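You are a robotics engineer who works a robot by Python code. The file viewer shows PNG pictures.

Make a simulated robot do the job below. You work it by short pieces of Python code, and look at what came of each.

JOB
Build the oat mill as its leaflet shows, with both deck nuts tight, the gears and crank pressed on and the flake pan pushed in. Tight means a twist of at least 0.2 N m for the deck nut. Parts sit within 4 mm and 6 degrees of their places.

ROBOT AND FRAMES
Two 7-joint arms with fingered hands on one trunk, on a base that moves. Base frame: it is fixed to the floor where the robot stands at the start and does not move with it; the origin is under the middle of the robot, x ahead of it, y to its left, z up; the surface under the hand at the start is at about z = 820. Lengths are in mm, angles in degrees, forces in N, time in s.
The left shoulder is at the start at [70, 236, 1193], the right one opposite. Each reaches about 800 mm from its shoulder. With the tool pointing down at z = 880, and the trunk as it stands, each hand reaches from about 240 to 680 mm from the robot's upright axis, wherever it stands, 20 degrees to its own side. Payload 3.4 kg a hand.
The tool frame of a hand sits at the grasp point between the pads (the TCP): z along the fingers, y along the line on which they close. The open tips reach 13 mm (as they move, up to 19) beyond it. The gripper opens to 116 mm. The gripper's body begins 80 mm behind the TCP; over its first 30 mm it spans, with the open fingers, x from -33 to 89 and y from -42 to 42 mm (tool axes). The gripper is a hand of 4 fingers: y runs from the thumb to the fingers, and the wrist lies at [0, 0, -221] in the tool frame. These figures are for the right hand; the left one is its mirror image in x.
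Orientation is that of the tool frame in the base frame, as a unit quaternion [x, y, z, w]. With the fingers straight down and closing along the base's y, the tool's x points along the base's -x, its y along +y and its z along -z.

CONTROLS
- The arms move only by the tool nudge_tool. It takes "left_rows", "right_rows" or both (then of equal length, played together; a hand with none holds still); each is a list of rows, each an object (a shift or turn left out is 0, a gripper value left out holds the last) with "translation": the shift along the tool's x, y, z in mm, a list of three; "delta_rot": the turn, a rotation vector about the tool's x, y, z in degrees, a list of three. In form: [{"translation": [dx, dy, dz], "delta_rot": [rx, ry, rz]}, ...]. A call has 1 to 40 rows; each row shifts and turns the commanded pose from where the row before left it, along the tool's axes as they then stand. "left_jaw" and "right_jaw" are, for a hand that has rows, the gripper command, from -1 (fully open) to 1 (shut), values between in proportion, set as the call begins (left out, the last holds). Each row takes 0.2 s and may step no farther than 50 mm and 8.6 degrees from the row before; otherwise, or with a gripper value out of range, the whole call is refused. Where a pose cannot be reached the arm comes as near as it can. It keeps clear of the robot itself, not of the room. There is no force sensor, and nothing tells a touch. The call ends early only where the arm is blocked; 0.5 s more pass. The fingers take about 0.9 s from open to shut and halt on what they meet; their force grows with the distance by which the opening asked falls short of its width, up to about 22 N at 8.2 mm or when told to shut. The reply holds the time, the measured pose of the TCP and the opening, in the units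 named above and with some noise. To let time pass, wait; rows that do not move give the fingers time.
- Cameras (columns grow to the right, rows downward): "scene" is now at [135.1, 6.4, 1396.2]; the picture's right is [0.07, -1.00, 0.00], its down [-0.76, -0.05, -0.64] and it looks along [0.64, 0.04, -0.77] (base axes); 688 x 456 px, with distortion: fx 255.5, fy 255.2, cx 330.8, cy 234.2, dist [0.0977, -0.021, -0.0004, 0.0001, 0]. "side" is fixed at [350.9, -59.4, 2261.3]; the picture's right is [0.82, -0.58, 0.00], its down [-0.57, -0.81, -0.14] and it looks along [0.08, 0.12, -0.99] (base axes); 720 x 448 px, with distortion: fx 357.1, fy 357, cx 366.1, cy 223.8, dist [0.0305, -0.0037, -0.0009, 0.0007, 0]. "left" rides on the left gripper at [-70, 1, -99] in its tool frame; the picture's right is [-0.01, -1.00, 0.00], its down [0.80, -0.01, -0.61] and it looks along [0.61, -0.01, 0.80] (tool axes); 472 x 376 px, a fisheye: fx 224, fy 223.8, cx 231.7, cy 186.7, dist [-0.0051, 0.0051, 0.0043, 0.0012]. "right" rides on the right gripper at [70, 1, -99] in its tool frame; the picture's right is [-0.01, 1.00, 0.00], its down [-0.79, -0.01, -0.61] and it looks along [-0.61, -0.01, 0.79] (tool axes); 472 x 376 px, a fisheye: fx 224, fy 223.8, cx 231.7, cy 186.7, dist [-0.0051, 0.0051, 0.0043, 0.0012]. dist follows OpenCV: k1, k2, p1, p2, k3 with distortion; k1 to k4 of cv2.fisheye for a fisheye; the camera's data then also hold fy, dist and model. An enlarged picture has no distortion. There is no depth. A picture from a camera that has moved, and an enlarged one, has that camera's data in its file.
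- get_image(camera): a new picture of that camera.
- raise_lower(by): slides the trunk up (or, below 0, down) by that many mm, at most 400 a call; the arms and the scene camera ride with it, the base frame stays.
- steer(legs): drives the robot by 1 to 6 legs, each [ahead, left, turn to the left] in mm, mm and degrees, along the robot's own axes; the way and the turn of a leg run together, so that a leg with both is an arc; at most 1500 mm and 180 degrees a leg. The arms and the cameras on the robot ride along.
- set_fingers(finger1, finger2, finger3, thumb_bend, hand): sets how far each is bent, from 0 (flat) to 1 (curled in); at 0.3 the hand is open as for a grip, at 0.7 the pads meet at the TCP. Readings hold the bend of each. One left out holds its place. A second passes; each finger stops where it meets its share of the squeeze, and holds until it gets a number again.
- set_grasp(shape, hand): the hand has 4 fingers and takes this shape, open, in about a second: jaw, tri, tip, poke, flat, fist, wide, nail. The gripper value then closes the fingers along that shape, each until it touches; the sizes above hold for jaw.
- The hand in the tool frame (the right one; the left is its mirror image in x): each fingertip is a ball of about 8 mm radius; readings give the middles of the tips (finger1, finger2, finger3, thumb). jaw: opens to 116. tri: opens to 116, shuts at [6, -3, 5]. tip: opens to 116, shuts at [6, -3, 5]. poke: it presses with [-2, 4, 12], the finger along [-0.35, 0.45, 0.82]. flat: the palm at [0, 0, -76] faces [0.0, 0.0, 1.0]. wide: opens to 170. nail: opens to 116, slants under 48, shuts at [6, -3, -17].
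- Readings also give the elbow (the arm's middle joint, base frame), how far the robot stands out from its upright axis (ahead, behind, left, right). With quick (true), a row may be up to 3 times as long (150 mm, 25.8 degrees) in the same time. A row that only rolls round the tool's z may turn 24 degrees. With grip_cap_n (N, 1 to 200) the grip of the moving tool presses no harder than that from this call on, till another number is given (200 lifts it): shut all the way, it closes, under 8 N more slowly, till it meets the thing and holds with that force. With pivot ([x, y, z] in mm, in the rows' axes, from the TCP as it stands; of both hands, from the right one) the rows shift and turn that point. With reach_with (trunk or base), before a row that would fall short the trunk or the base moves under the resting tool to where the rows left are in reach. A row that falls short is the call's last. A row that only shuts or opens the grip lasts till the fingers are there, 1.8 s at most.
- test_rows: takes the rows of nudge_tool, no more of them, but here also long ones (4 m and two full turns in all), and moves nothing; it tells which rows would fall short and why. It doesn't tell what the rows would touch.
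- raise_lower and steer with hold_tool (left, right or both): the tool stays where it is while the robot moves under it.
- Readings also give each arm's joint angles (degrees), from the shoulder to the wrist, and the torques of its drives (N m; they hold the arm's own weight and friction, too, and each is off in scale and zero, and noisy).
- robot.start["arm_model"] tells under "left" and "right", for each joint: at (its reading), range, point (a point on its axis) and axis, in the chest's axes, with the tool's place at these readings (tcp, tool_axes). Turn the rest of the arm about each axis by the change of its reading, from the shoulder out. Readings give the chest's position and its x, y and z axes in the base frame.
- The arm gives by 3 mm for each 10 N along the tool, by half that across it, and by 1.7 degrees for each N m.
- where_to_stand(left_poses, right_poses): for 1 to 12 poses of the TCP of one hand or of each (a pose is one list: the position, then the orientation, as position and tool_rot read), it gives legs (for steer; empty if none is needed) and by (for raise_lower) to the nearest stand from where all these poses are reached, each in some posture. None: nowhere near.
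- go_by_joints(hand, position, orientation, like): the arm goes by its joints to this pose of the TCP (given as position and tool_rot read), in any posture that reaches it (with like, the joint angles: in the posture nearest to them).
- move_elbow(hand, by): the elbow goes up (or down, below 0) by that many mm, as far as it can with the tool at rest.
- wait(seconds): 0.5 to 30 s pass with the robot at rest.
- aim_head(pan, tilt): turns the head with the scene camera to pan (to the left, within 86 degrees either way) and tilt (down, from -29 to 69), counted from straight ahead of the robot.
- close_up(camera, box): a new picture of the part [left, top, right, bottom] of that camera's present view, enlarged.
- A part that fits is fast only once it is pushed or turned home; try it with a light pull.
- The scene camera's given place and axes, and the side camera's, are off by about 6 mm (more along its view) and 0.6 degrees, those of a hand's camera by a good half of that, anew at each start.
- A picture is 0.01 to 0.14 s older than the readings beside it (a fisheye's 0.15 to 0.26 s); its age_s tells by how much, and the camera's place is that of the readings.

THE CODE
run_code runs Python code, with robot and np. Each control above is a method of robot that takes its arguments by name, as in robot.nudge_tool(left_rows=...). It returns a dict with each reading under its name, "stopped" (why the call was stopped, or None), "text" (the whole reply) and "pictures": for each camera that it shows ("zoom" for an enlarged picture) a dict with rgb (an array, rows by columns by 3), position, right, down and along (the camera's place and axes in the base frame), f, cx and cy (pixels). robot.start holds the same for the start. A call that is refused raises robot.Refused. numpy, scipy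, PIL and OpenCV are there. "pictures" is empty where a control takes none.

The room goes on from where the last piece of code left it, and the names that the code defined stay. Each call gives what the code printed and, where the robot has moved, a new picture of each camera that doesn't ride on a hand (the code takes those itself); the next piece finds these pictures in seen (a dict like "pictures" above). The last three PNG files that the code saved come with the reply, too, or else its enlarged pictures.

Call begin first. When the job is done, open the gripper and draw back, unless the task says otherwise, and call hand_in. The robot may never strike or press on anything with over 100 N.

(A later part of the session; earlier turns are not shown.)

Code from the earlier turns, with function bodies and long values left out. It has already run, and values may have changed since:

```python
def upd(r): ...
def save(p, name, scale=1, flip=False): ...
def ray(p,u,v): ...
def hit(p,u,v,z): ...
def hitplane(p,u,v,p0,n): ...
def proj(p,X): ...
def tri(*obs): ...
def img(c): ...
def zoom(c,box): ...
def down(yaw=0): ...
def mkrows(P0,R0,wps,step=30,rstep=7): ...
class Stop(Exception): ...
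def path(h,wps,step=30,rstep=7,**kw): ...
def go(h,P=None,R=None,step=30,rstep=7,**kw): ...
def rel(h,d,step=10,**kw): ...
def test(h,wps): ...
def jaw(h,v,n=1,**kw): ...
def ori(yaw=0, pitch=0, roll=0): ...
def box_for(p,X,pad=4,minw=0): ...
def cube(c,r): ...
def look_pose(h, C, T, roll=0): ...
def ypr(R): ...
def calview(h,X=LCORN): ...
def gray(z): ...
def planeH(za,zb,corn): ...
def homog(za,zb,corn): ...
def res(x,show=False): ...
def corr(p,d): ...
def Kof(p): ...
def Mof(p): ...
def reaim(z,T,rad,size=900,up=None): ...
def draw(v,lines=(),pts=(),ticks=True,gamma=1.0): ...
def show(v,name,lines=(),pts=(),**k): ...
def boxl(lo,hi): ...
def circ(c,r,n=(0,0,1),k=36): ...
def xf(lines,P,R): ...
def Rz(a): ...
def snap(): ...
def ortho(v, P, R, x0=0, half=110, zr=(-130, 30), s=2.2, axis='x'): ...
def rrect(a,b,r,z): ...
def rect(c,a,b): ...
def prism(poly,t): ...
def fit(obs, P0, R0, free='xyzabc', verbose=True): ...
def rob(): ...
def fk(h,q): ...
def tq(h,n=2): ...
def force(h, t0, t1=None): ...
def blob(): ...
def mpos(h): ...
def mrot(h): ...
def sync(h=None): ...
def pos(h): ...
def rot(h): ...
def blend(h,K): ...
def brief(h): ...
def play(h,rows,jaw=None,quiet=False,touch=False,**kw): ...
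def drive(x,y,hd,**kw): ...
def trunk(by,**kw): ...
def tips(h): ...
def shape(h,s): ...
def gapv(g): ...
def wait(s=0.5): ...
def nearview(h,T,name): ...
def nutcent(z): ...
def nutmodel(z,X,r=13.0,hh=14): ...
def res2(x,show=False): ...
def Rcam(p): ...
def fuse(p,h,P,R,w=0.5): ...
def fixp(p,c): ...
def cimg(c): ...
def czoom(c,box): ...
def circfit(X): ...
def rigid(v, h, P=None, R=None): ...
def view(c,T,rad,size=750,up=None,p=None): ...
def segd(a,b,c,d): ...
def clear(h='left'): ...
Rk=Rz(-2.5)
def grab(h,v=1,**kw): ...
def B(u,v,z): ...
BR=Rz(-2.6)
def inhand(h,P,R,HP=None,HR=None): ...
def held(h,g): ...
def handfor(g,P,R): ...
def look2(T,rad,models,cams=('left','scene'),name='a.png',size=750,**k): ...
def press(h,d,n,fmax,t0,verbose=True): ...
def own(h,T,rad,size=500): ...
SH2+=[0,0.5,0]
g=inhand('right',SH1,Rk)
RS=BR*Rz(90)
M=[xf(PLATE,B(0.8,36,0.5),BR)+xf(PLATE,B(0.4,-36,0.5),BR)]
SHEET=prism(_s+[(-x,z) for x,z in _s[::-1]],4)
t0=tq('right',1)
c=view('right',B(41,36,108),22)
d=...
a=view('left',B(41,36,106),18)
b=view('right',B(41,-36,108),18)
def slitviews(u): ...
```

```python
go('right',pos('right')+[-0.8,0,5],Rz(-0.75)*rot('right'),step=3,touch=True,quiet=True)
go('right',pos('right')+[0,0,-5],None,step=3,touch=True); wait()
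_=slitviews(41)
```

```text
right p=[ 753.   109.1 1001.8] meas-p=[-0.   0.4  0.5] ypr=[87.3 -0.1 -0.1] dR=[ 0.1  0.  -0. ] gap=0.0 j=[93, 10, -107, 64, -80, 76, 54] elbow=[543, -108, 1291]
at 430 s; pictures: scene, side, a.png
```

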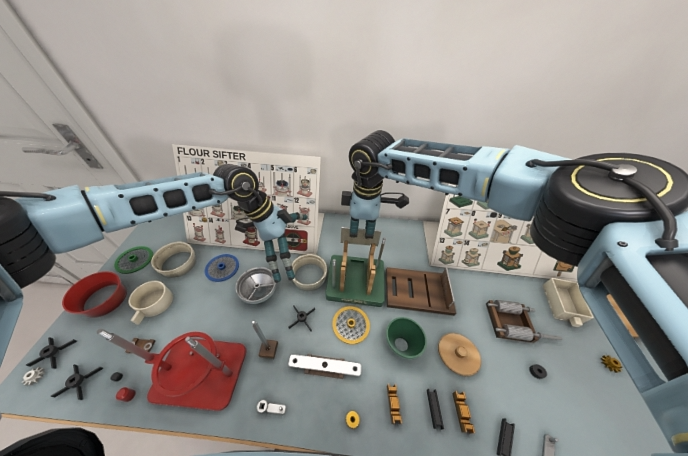

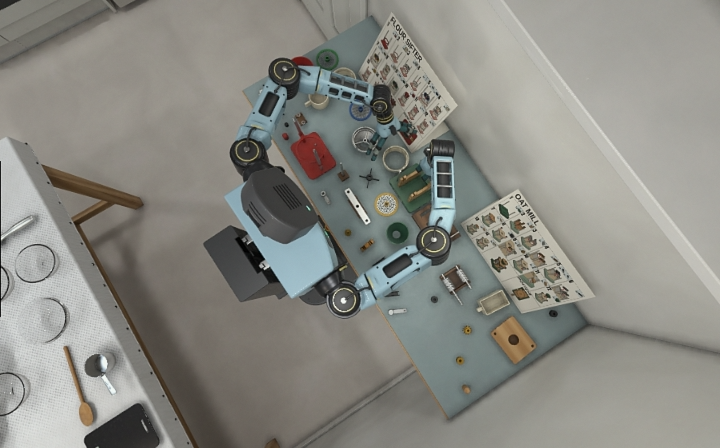

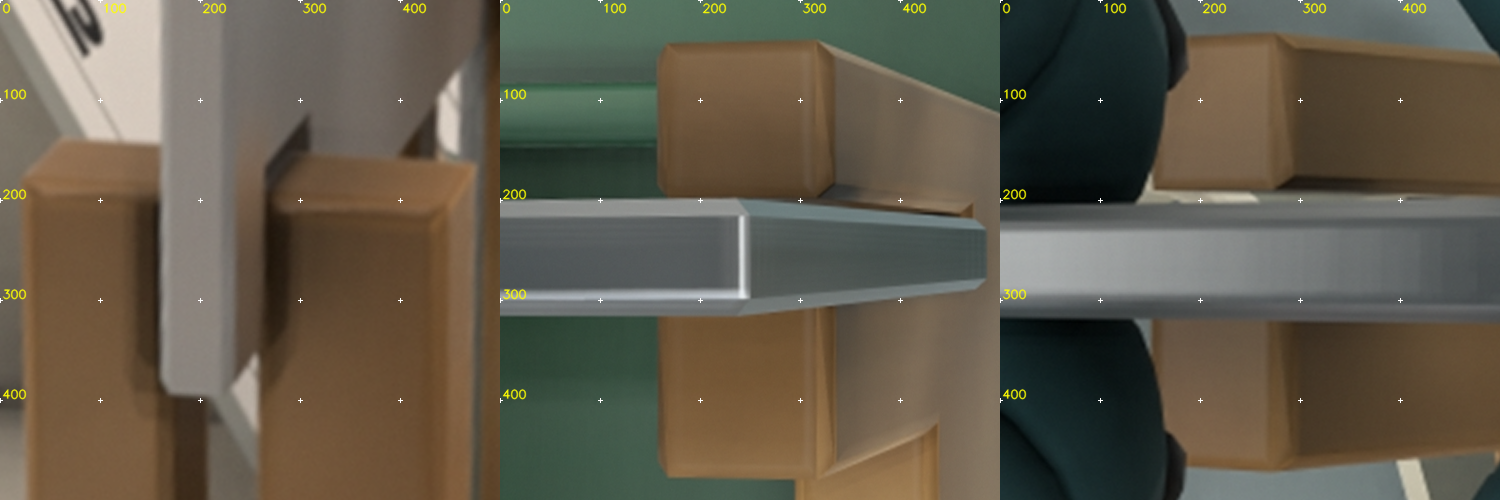

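```python
go('right',pos('right')+[0.8,0,5],Rz(0.15)*rot('right'),step=3,touch=True,quiet=True)
go('right',pos('right')+[0,0,-5],None,step=3,touch=True); wait()
_=slitviews(41)
```

```text
right p=[ 753.8  109.1 1001.8] meas-p=[ 0.5 -0.5  1.1] ypr=[87.4 -0.1 -0.1] dR=[ 0.1  0.  -0.2] gap=0.0 j=[92, 10, -107, 63, -80, 76, 54] elbow=[544, -108, 1293]
at 432 s; pictures: scene, side, a.png
```

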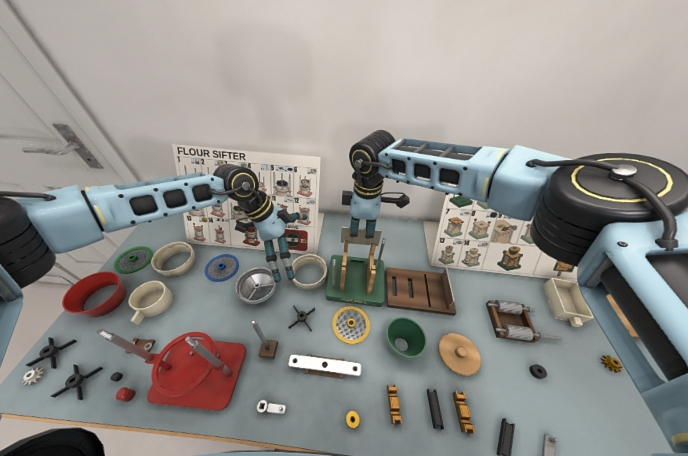

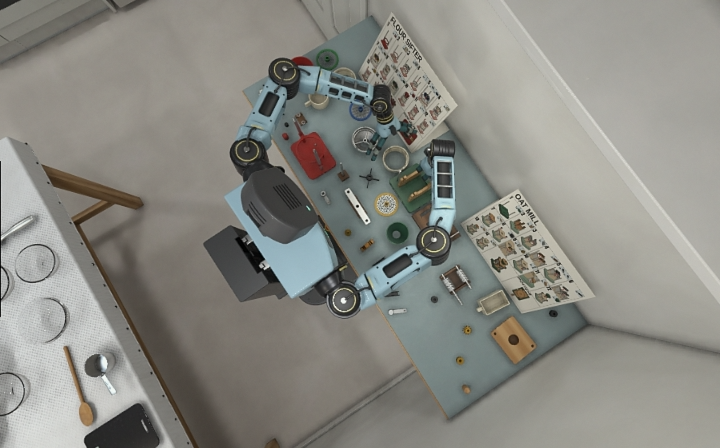

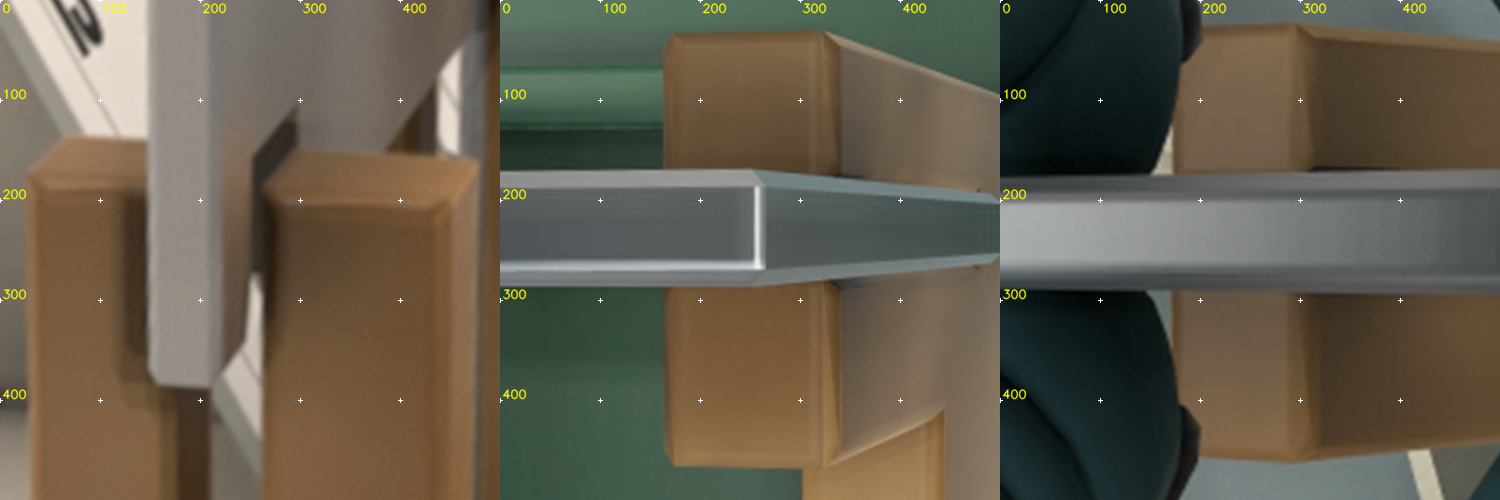

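```python
t0=tq('right',1)
r_=press('right',[0,0,-3],3,4,t0)
if not r_: r_=press('right',[0,0,-6],5,5,t0)
if not r_: r_=press('right',[0,0,-3],9,5,t0)
V=look2(B(41,0,85),75,[xf(SHEET,B(41.5,0,56.8+52),RS)])
```

```text
[753.8 109.1 998.8] [1.2 1.2 1.8] [ 0.5 -0.1 -1.2] 0.06 0.0
[753.8 109.1 995.8] [0.1 0.8 0.6] [ 0.4  0.1 -1.2] 0.05 0.0
[753.8 109.1 992.8] [ 0.9 -0.2  0. ] [ 0.9  0.2 -1.4] 0.01 0.0
[753.8 109.1 986.8] [ 0.8 -0.1 -0.4] [ 0.6 -0.  -1.2] -0.01 0.0
[753.8 109.1 980.8] [ 0.4  1.3 -0.3] [ 0.2  0.3 -0.7] 0.01 0.0
[753.8 109.1 974.8] [ 0.7  0.4 -0.2] [ 0.6  0.1 -1.4] 0.06 0.0
[753.8 109.1 968.8] [0.9 0.5 0.4] [ 0.2  0.3 -1.1] 0.04 0.0
[753.8 109.1 962.8] [1.1 0.4 1.5] [ 0.6  0.1 -1.7] 0.08 0.0
[753.8 109.1 959.8] [0.5 0.6 0. ] [ 0.3  0.1 -2. ] 0.02 0.0
[753.8 109.1 956.8] [ 1.2  0.8 -0.6] [ 0.4  0.  -1. ] -0.01 0.0
[753.8 109.1 953.8] [0.7 0.6 0.4] [ 0.7  0.5 -1.5] 0.09 0.0
[753.8 109.1 950.8] [ 0.3  1.4 -0.1] [ 0.5  0.  -1.4] -0.03 0.0
[753.8 109.1 947.8] [0.1 0.6 0.8] [ 0.4  0.2 -2.7] 0.04 0.0
[753.8 109.1 944.8] [ 1.4 -0.4  1.8] [ 0.2  0.7 -7.2] 0.02 0.2
at 441 s; pictures: scene, side, a.png
```

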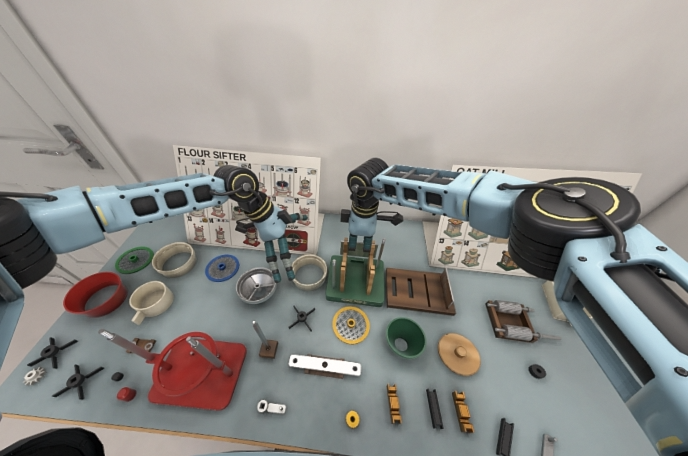

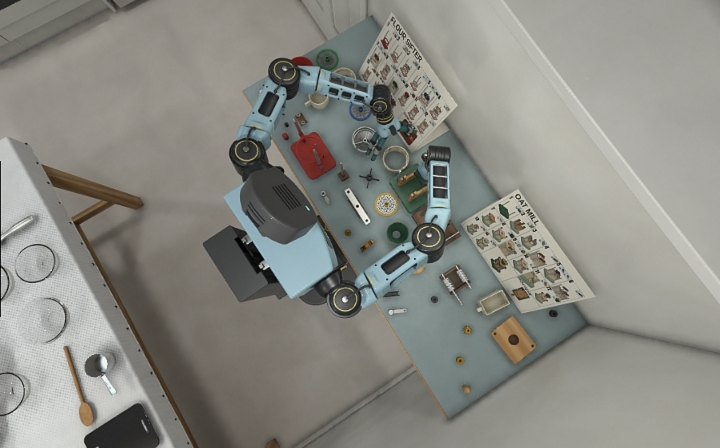

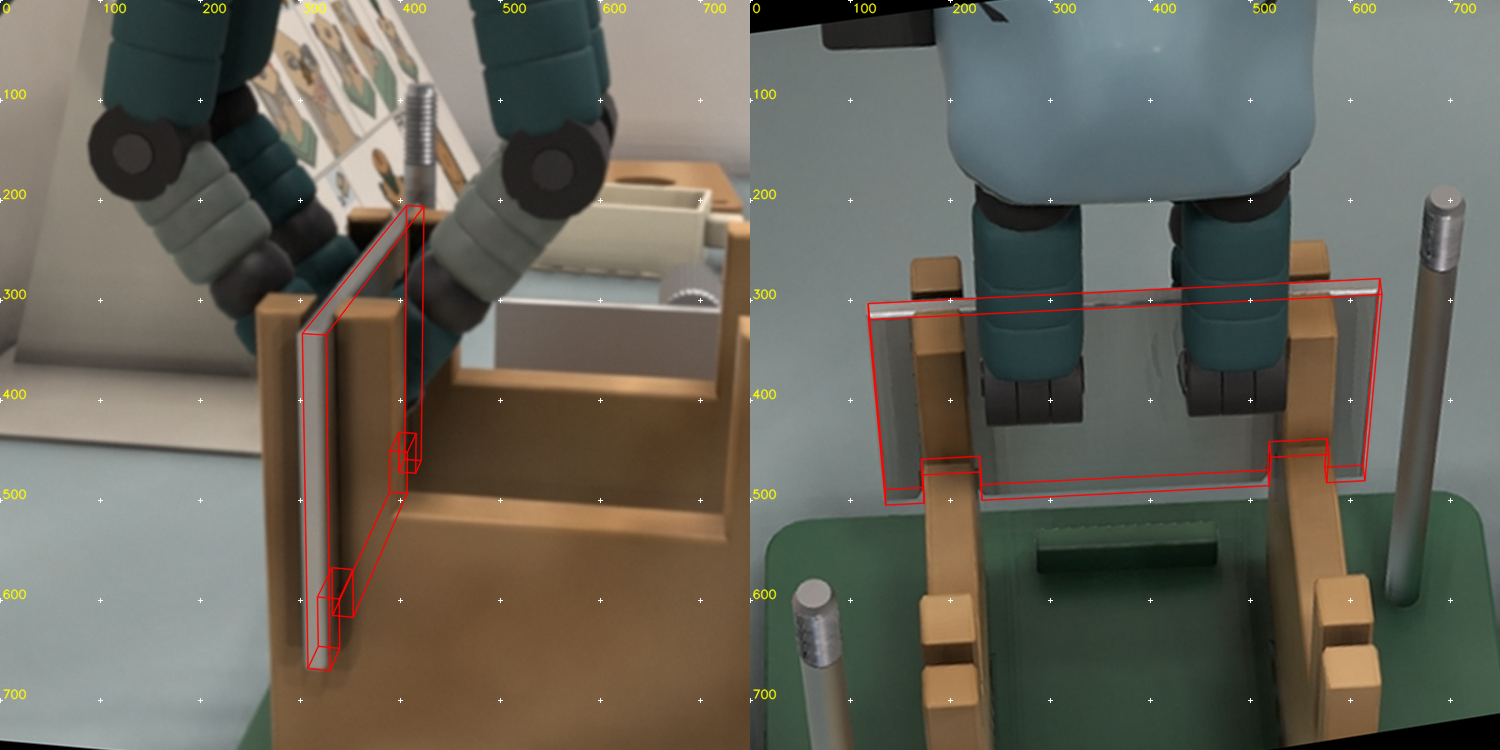

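```python
rel('right',[0,0,2],touch=True,quiet=True)
jaw('right',gapv(20),touch=True,quiet=True)
go('right',pos('right')+[0,0,35],step=10,quiet=True)
go('right',pos('right')+[0,0,70],step=25,quiet=True)
path('right',[([700,-60,1060],ori(30)),([694,-135.3,1000],ori(-2.5))],quiet=True)
go('right',[694,-135.3,915],ori(-2.5),step=15,quiet=True); go('right',[694,-135.3,872],ori(-2.5),step=8); wait()
O=[view('right',SH2+[-10,0,-10],55)]; O[0]['rgb']=draw(O[0],[xf(SHEET,SH2,Rk)])
grab('right',grip_cap_n=14); g=inhand('right',SH2,Rk)
rel('right',[0,0,25],step=5,quiet=True)
go('right',[694,-135,1060],step=25,quiet=True)
P,R=handfor(g,B(-40.6,0,110.5+62+30),RS)
path('right',[(P+[0,0,10],R),(P,R)],step=25); rel('right',[0,0,-25],step=8); wait()
o=own('right',[15,0,-5],50,750); o['rgb']=draw(o,[xf(SHEET,*g)]); show(O+[o],'b.png')
V=look2(B(-41,0,125),70,[xf(SHEET,*held('right',g))]+M)
```

```text
right p=[ 694.1 -135.   872.2] meas-p=[0.2 0.6 0.4] ypr=[-2.6  0.   0. ] dR=[ 0.1 -0.  -0.2] gap=20.8 j=[87, 46, -123, 83, -88, 55, 130] elbow=[477, -262, 1269]
gap 0.0 [[18.6, 7.6, 4.2], [-18.9, 6.5, 3.4], [-18.9, -7.0, 3.9], [18.6, -7.3, 4.0]] meas-p [ 0.1  0.5 -0.1]
right p=[ 670.1  112.3 1040.4] meas-p=[-0.2  0.1 -0.2] ypr=[87.4  0.3  0.1] dR=[-0.  0.  0.] gap=0.0 j=[100, 20, -108, 92, -80, 76, 71] elbow=[530, -152, 1338]
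right p=[ 670.6  112.1 1016.3] meas-p=[ 0.6 -0.3  1. ] ypr=[87.4  0.3  0.1] dR=[-0.  0.  0.] gap=0.0 j=[98, 19, -109, 91, -82, 74, 71] elbow=[534, -146, 1325]
at 466 s; pictures: scene, side, b.png, a.png
```

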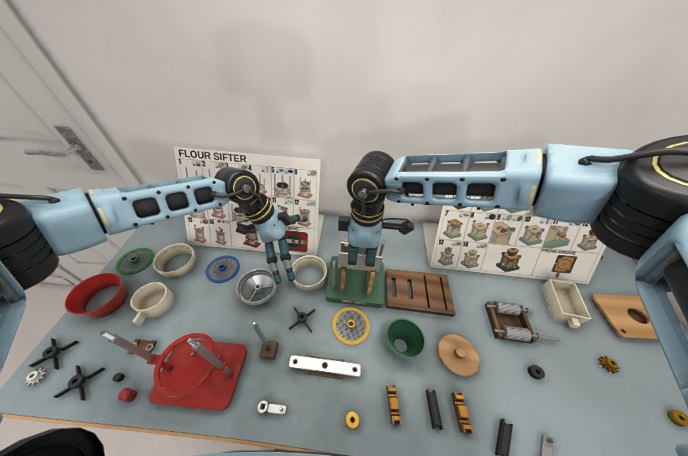

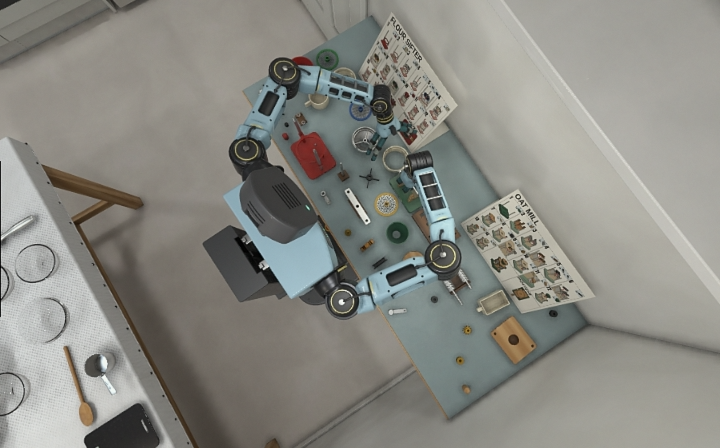

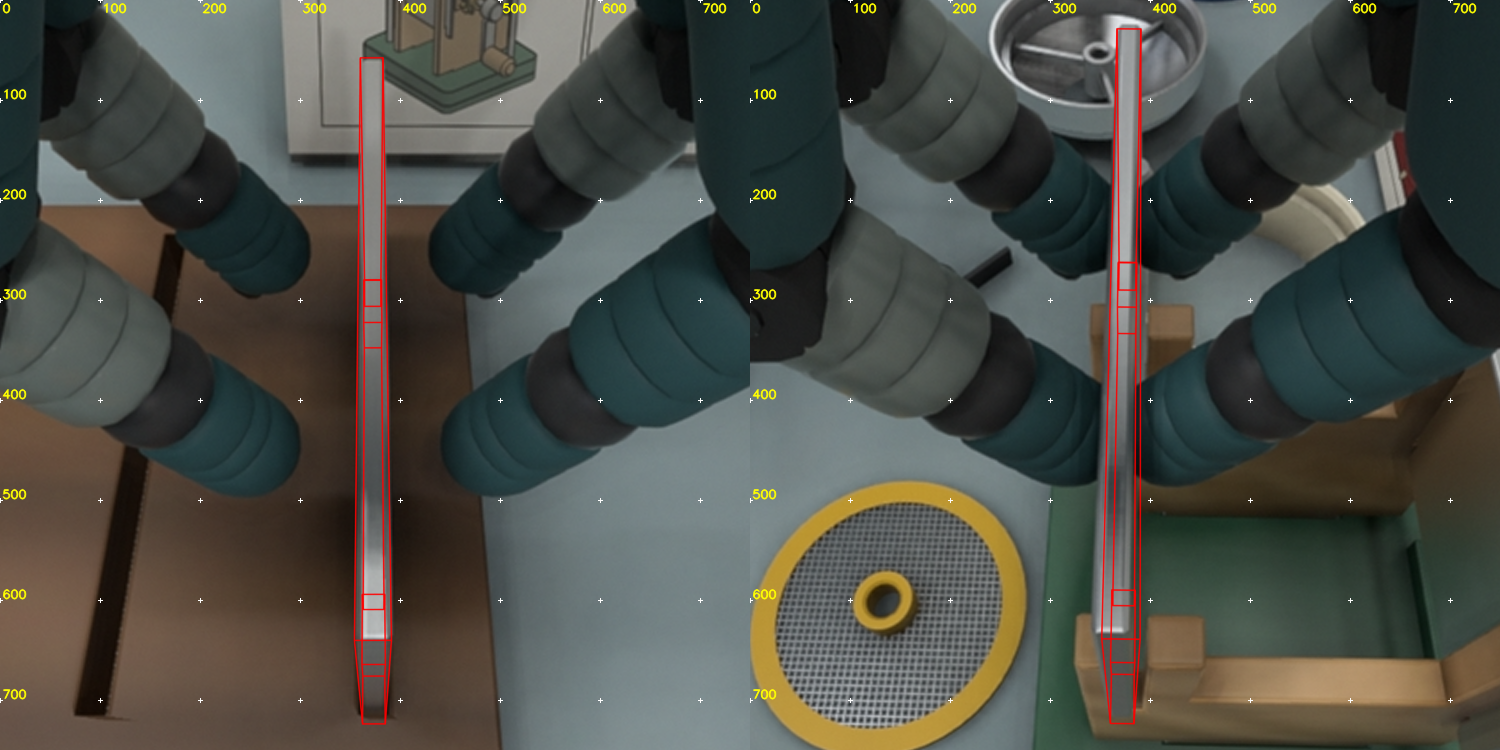

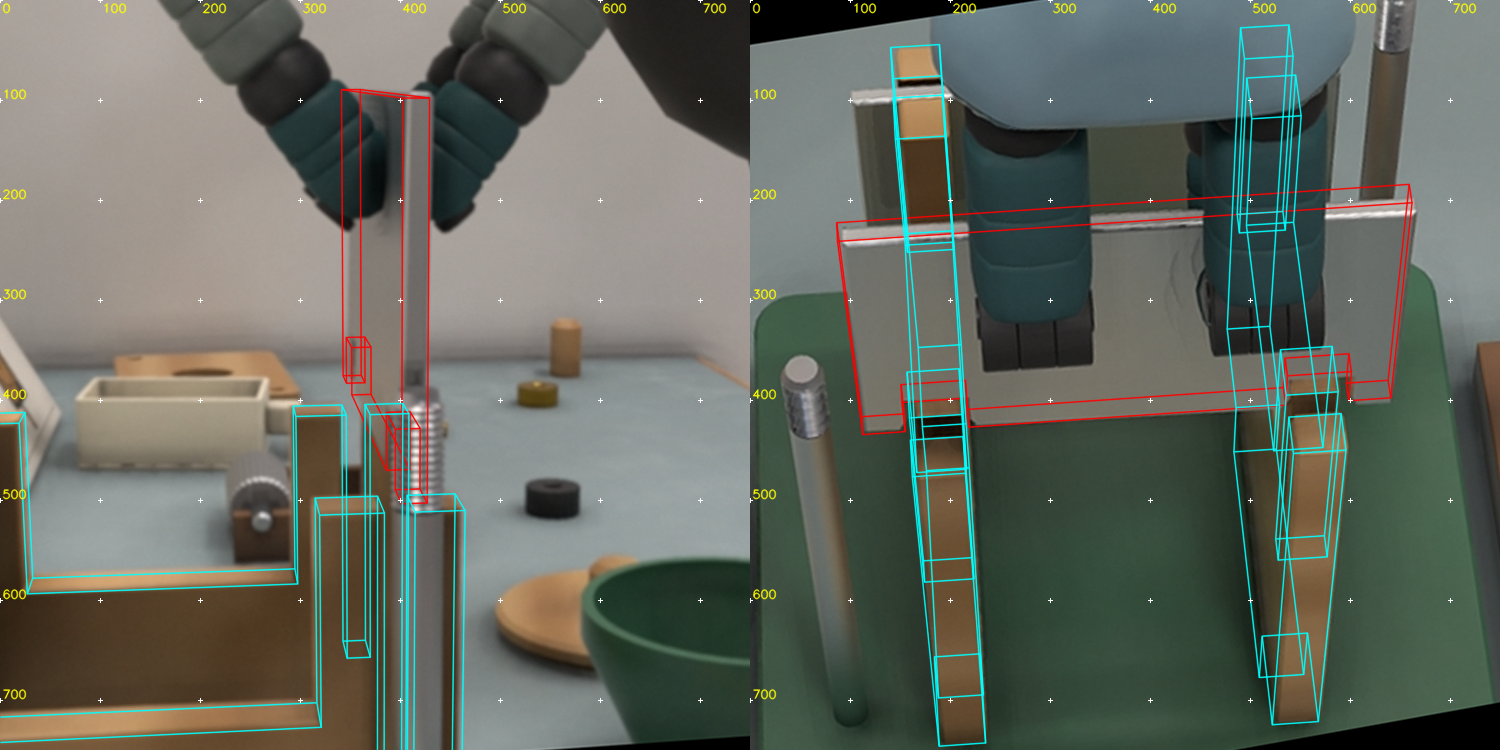

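```python
go('right',pos('right')+[1.2,0.2,-6],None,step=3,touch=True,quiet=True)
go('right',pos('right')+[0,0,-6],None,step=3,touch=True); wait()
_=slitviews(-41)
```

```text
right p=[ 671.8  112.3 1004.3] meas-p=[-0.  -0.8 -0.3] ypr=[87.4  0.3  0.1] dR=[0.1 0.1 0. ] gap=0.0 j=[97, 19, -110, 90, -83, 72, 71] elbow=[537, -148, 1317]
at 468 s; pictures: scene, side, a.png
```

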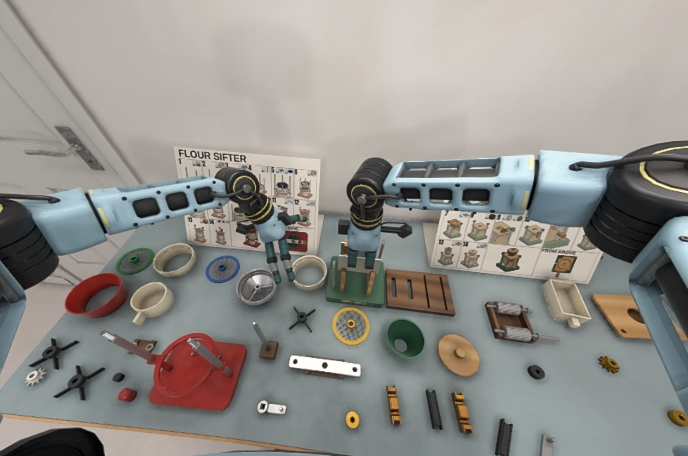

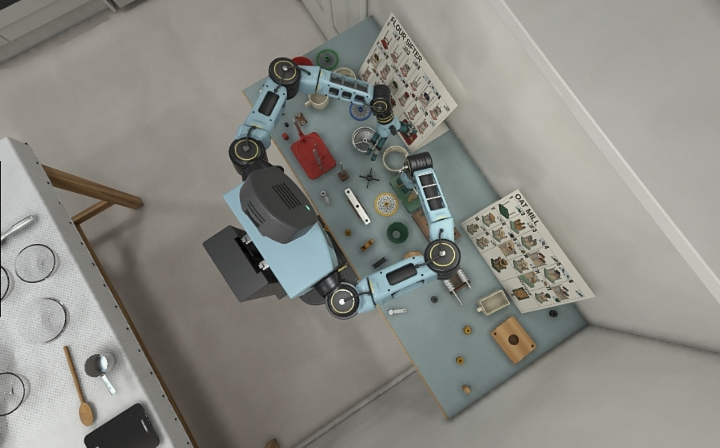

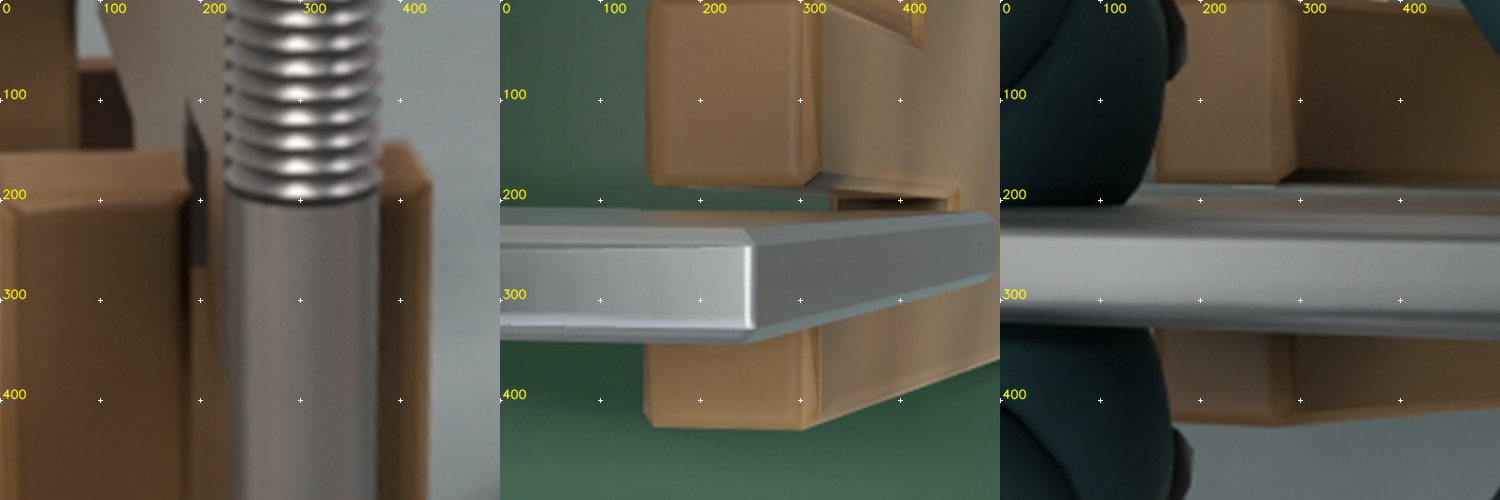

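```python
go('right',pos('right')+[0.45,0,5],Rz(0.25)*rot('right'),step=3,touch=True,quiet=True)
go('right',pos('right')+[0,0,-6],None,step=3,touch=True); wait()
_=slitviews(-41)
t0=tq('right',1)
r_=press('right',[0,0,-3],4,4,t0)
if not r_: r_=press('right',[0.04,0,-6],5,5,t0)
if not r_: r_=press('right',[0,0,-3],9,5,t0)
V=look2(B(-41,0,85),75,[xf(SHEET,B(-40.5,0,56.8+52),RS)],name='b.png')
```

```text
right p=[ 672.3  112.3 1003.3] meas-p=[ 0.2 -1.2 -0.4] ypr=[87.7  0.3  0.1] dR=[-0.   0.  -0.2] gap=0.0 j=[96, 19, -110, 89, -83, 72, 71] elbow=[536, -148, 1316]
[ 672.3  112.3 1000.3] [-1.3 -1.7  0.4] [-0.5  0.3 -4.4] -0.02 0.0
at 471 s; pictures: scene, side, a.png, b.png
```

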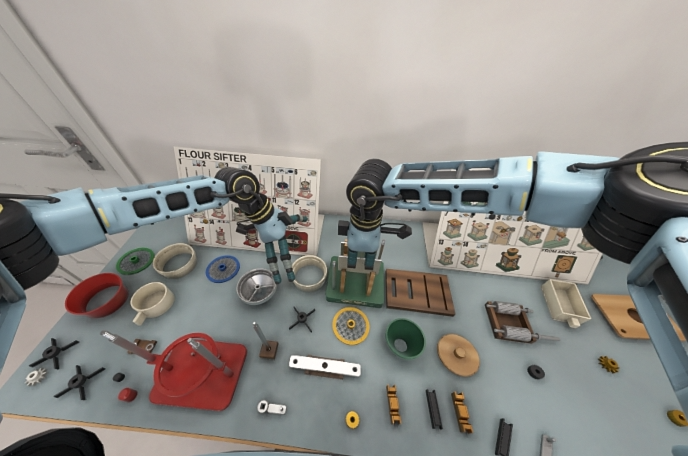

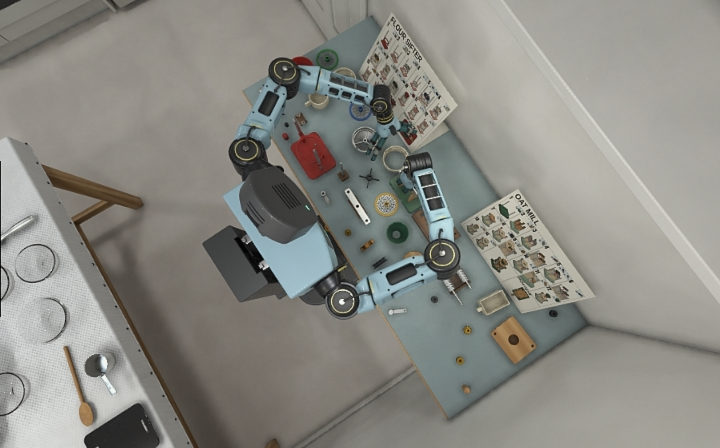

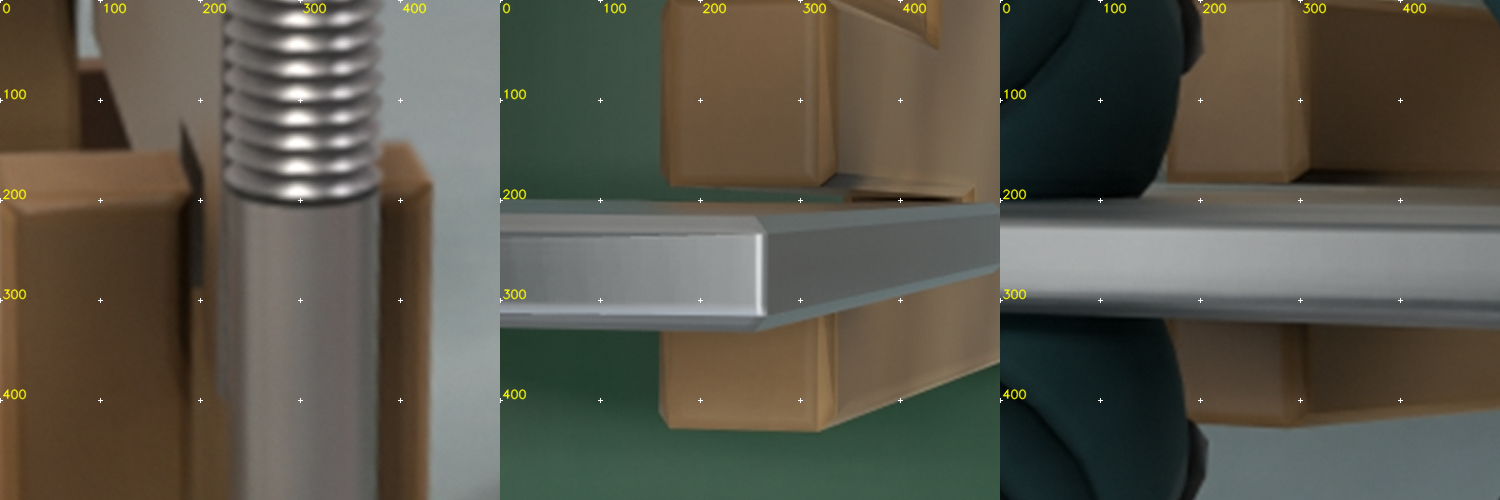

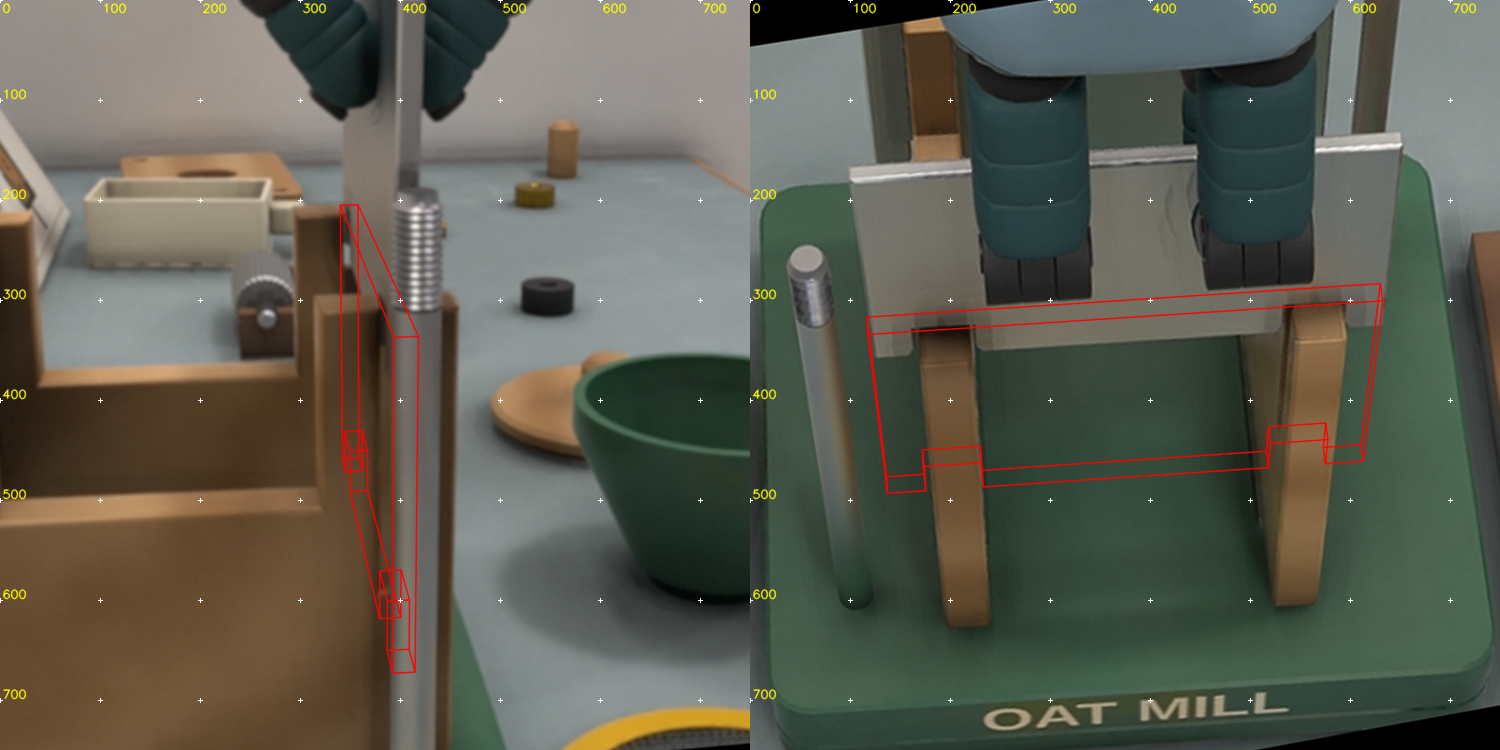

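```python
go('right',pos('right')+[0.5,0,8],None,step=3,touch=True,quiet=True)
go('right',pos('right')+[0,0,-5],None,step=3,touch=True); wait()
_=slitviews(-41)
t0=tq('right',1)
r_=press('right',[0,0,-3],4,4,t0)
if not r_: r_=press('right',[0.04,0,-6],5,5,t0)
if not r_: r_=press('right',[0,0,-3],9,5,t0)
V=look2(B(-41,0,85),75,[xf(SHEET,B(-40.5,0,56.8+52),RS)],name='b.png')
```

```text
right p=[ 672.8  112.3 1003.3] meas-p=[-0.5 -0.4 -0.6] ypr=[87.7  0.3  0.1] dR=[-0.   0.  -0.2] gap=0.0 j=[96, 19, -110, 89, -84, 72, 71] elbow=[535, -151, 1316]
[ 672.8  112.3 1000.3] [0.1 0.3 1.6] [ 0.5  0.1 -3.2] 0.0 0.0
[672.8 112.3 997.3] [-0.9 -1.4  3.3] [ 0.2 -0.4 -7.7] -0.01 0.0
at 475 s; pictures: scene, side, a.png, b.png
```

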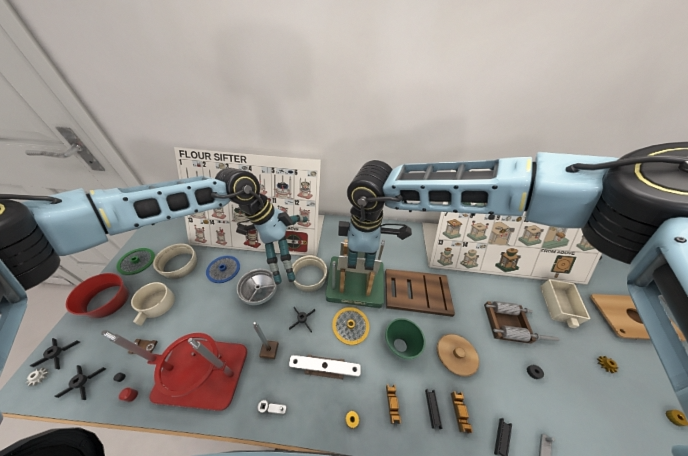

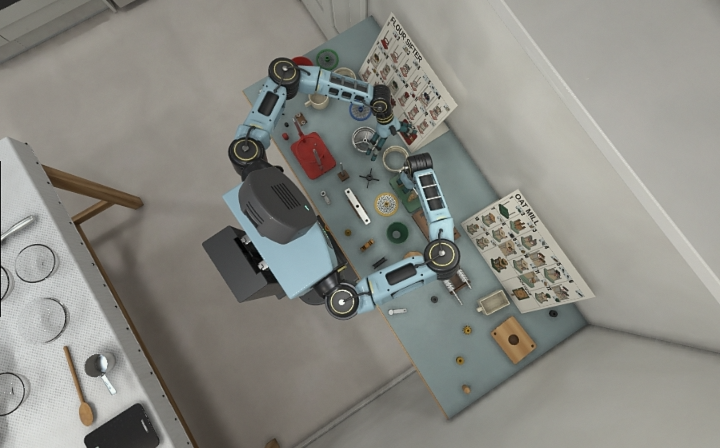

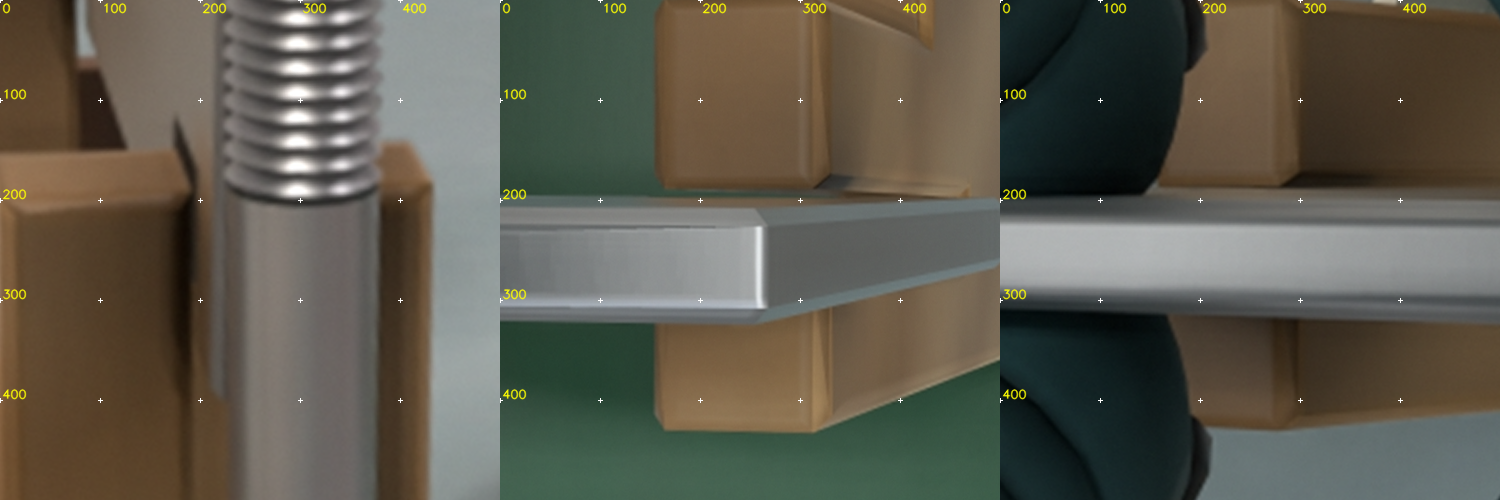

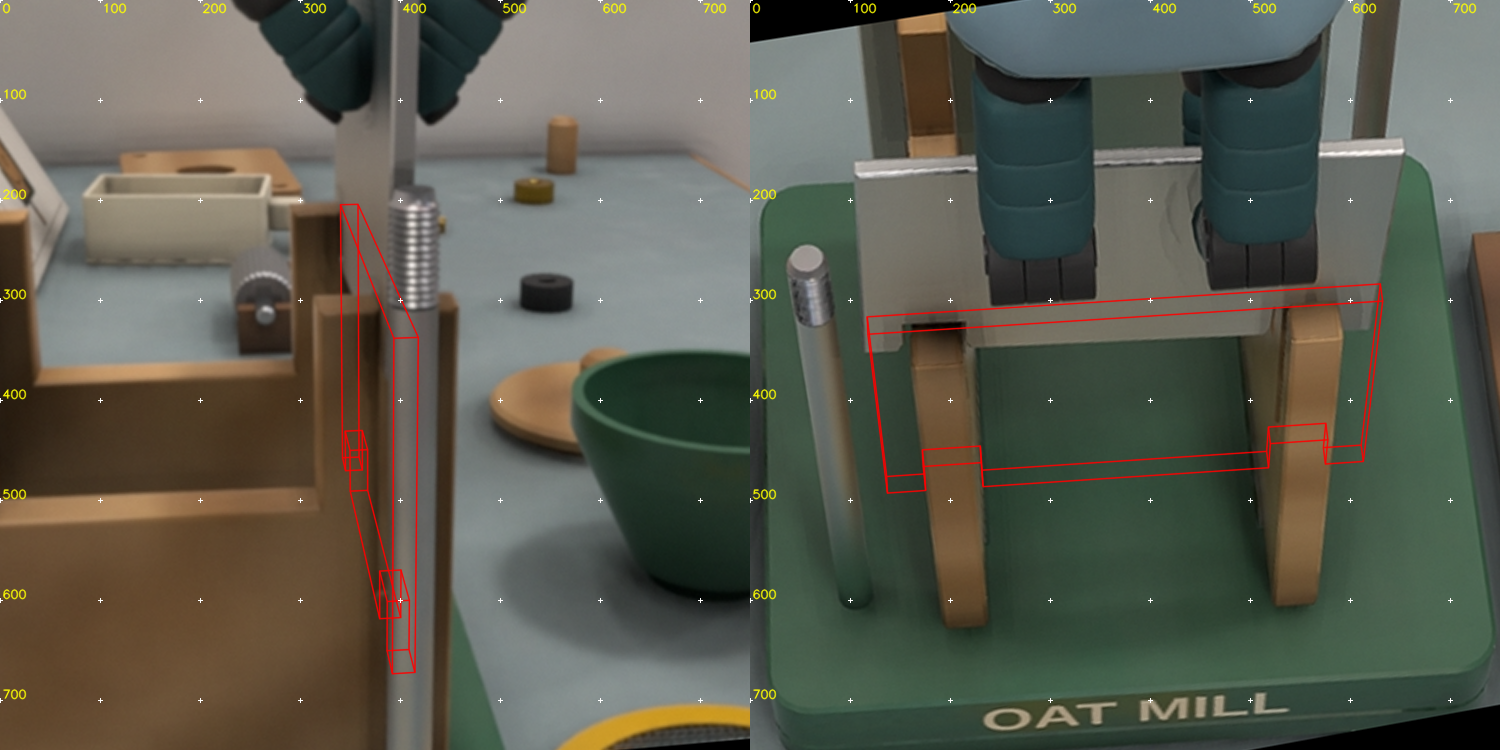

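```python
go('right',pos('right')+[0,0,3.3],None,step=3,touch=True,quiet=True); print(force('right',t0))
go('right',pos('right')+[-0.5,0,0],Rz(0.7)*rot('right'),step=3,touch=True,quiet=True); wait()
_=slitviews(-41)
r_=press('right',[0,0,-2.5],3,4,t0)
V=look2(B(-41,0,120),75,[xf(SHEET,*held('right',g))],name='b.png')
```

```text
(array([ 0.2, -0.2, -3. ]), 0.03)
[672.3 112.3 998.1] [-1.7 -0.3  2.5] [ 0.2 -0.4 -6.2] 0.03 0.0
at 478 s; pictures: scene, side, a.png, b.png
```

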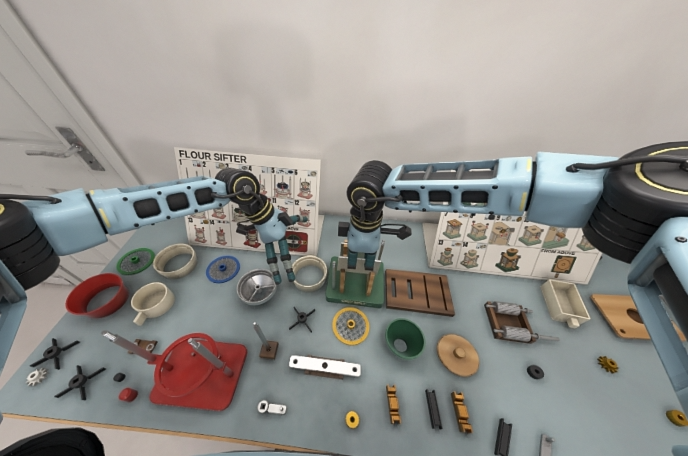

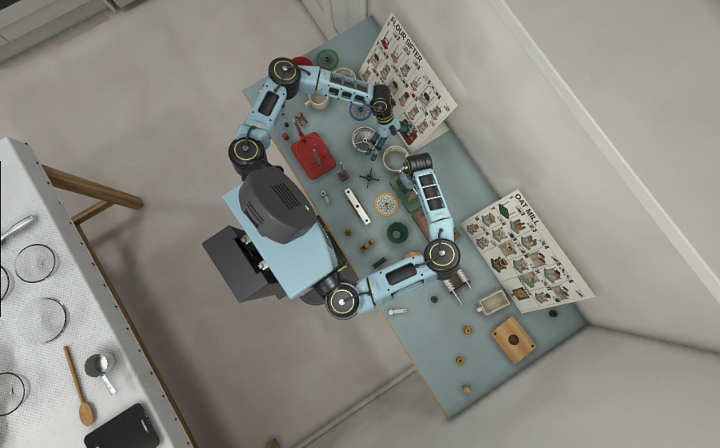

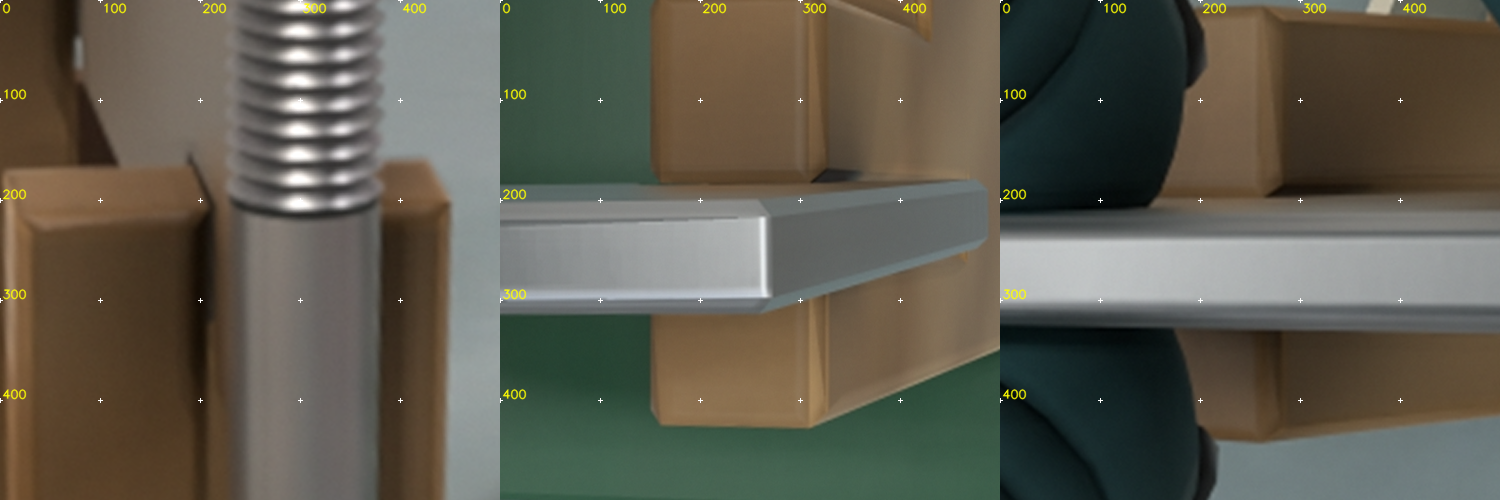

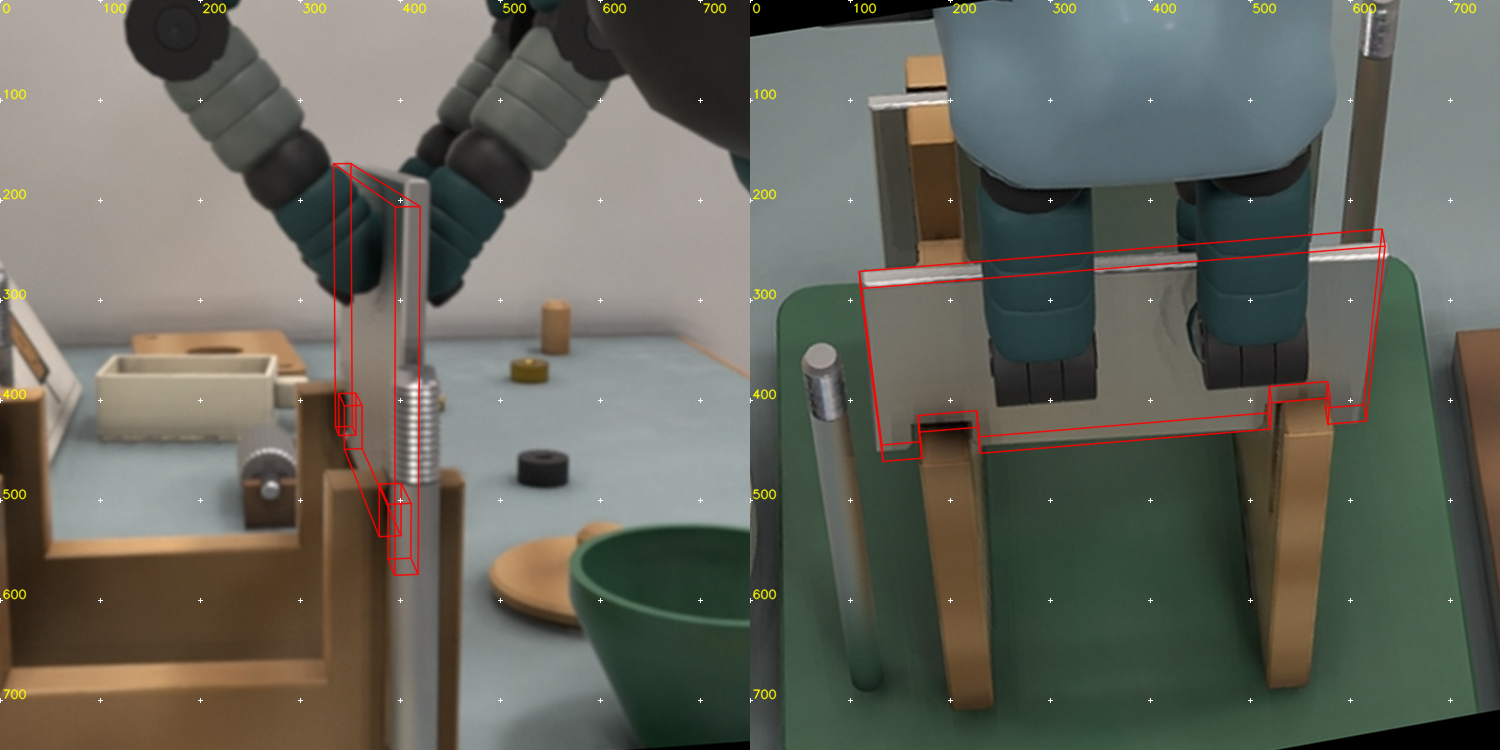

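```python
go('right',pos('right')+[0,0,5.2],None,step=2,touch=True,quiet=True); wait(); print(force('right',t0))
_=slitviews(-41)
```

```text
(array([ 0.1,  0.1, -0.2]), 0.0)
at 479 s; pictures: scene, side, a.png
```

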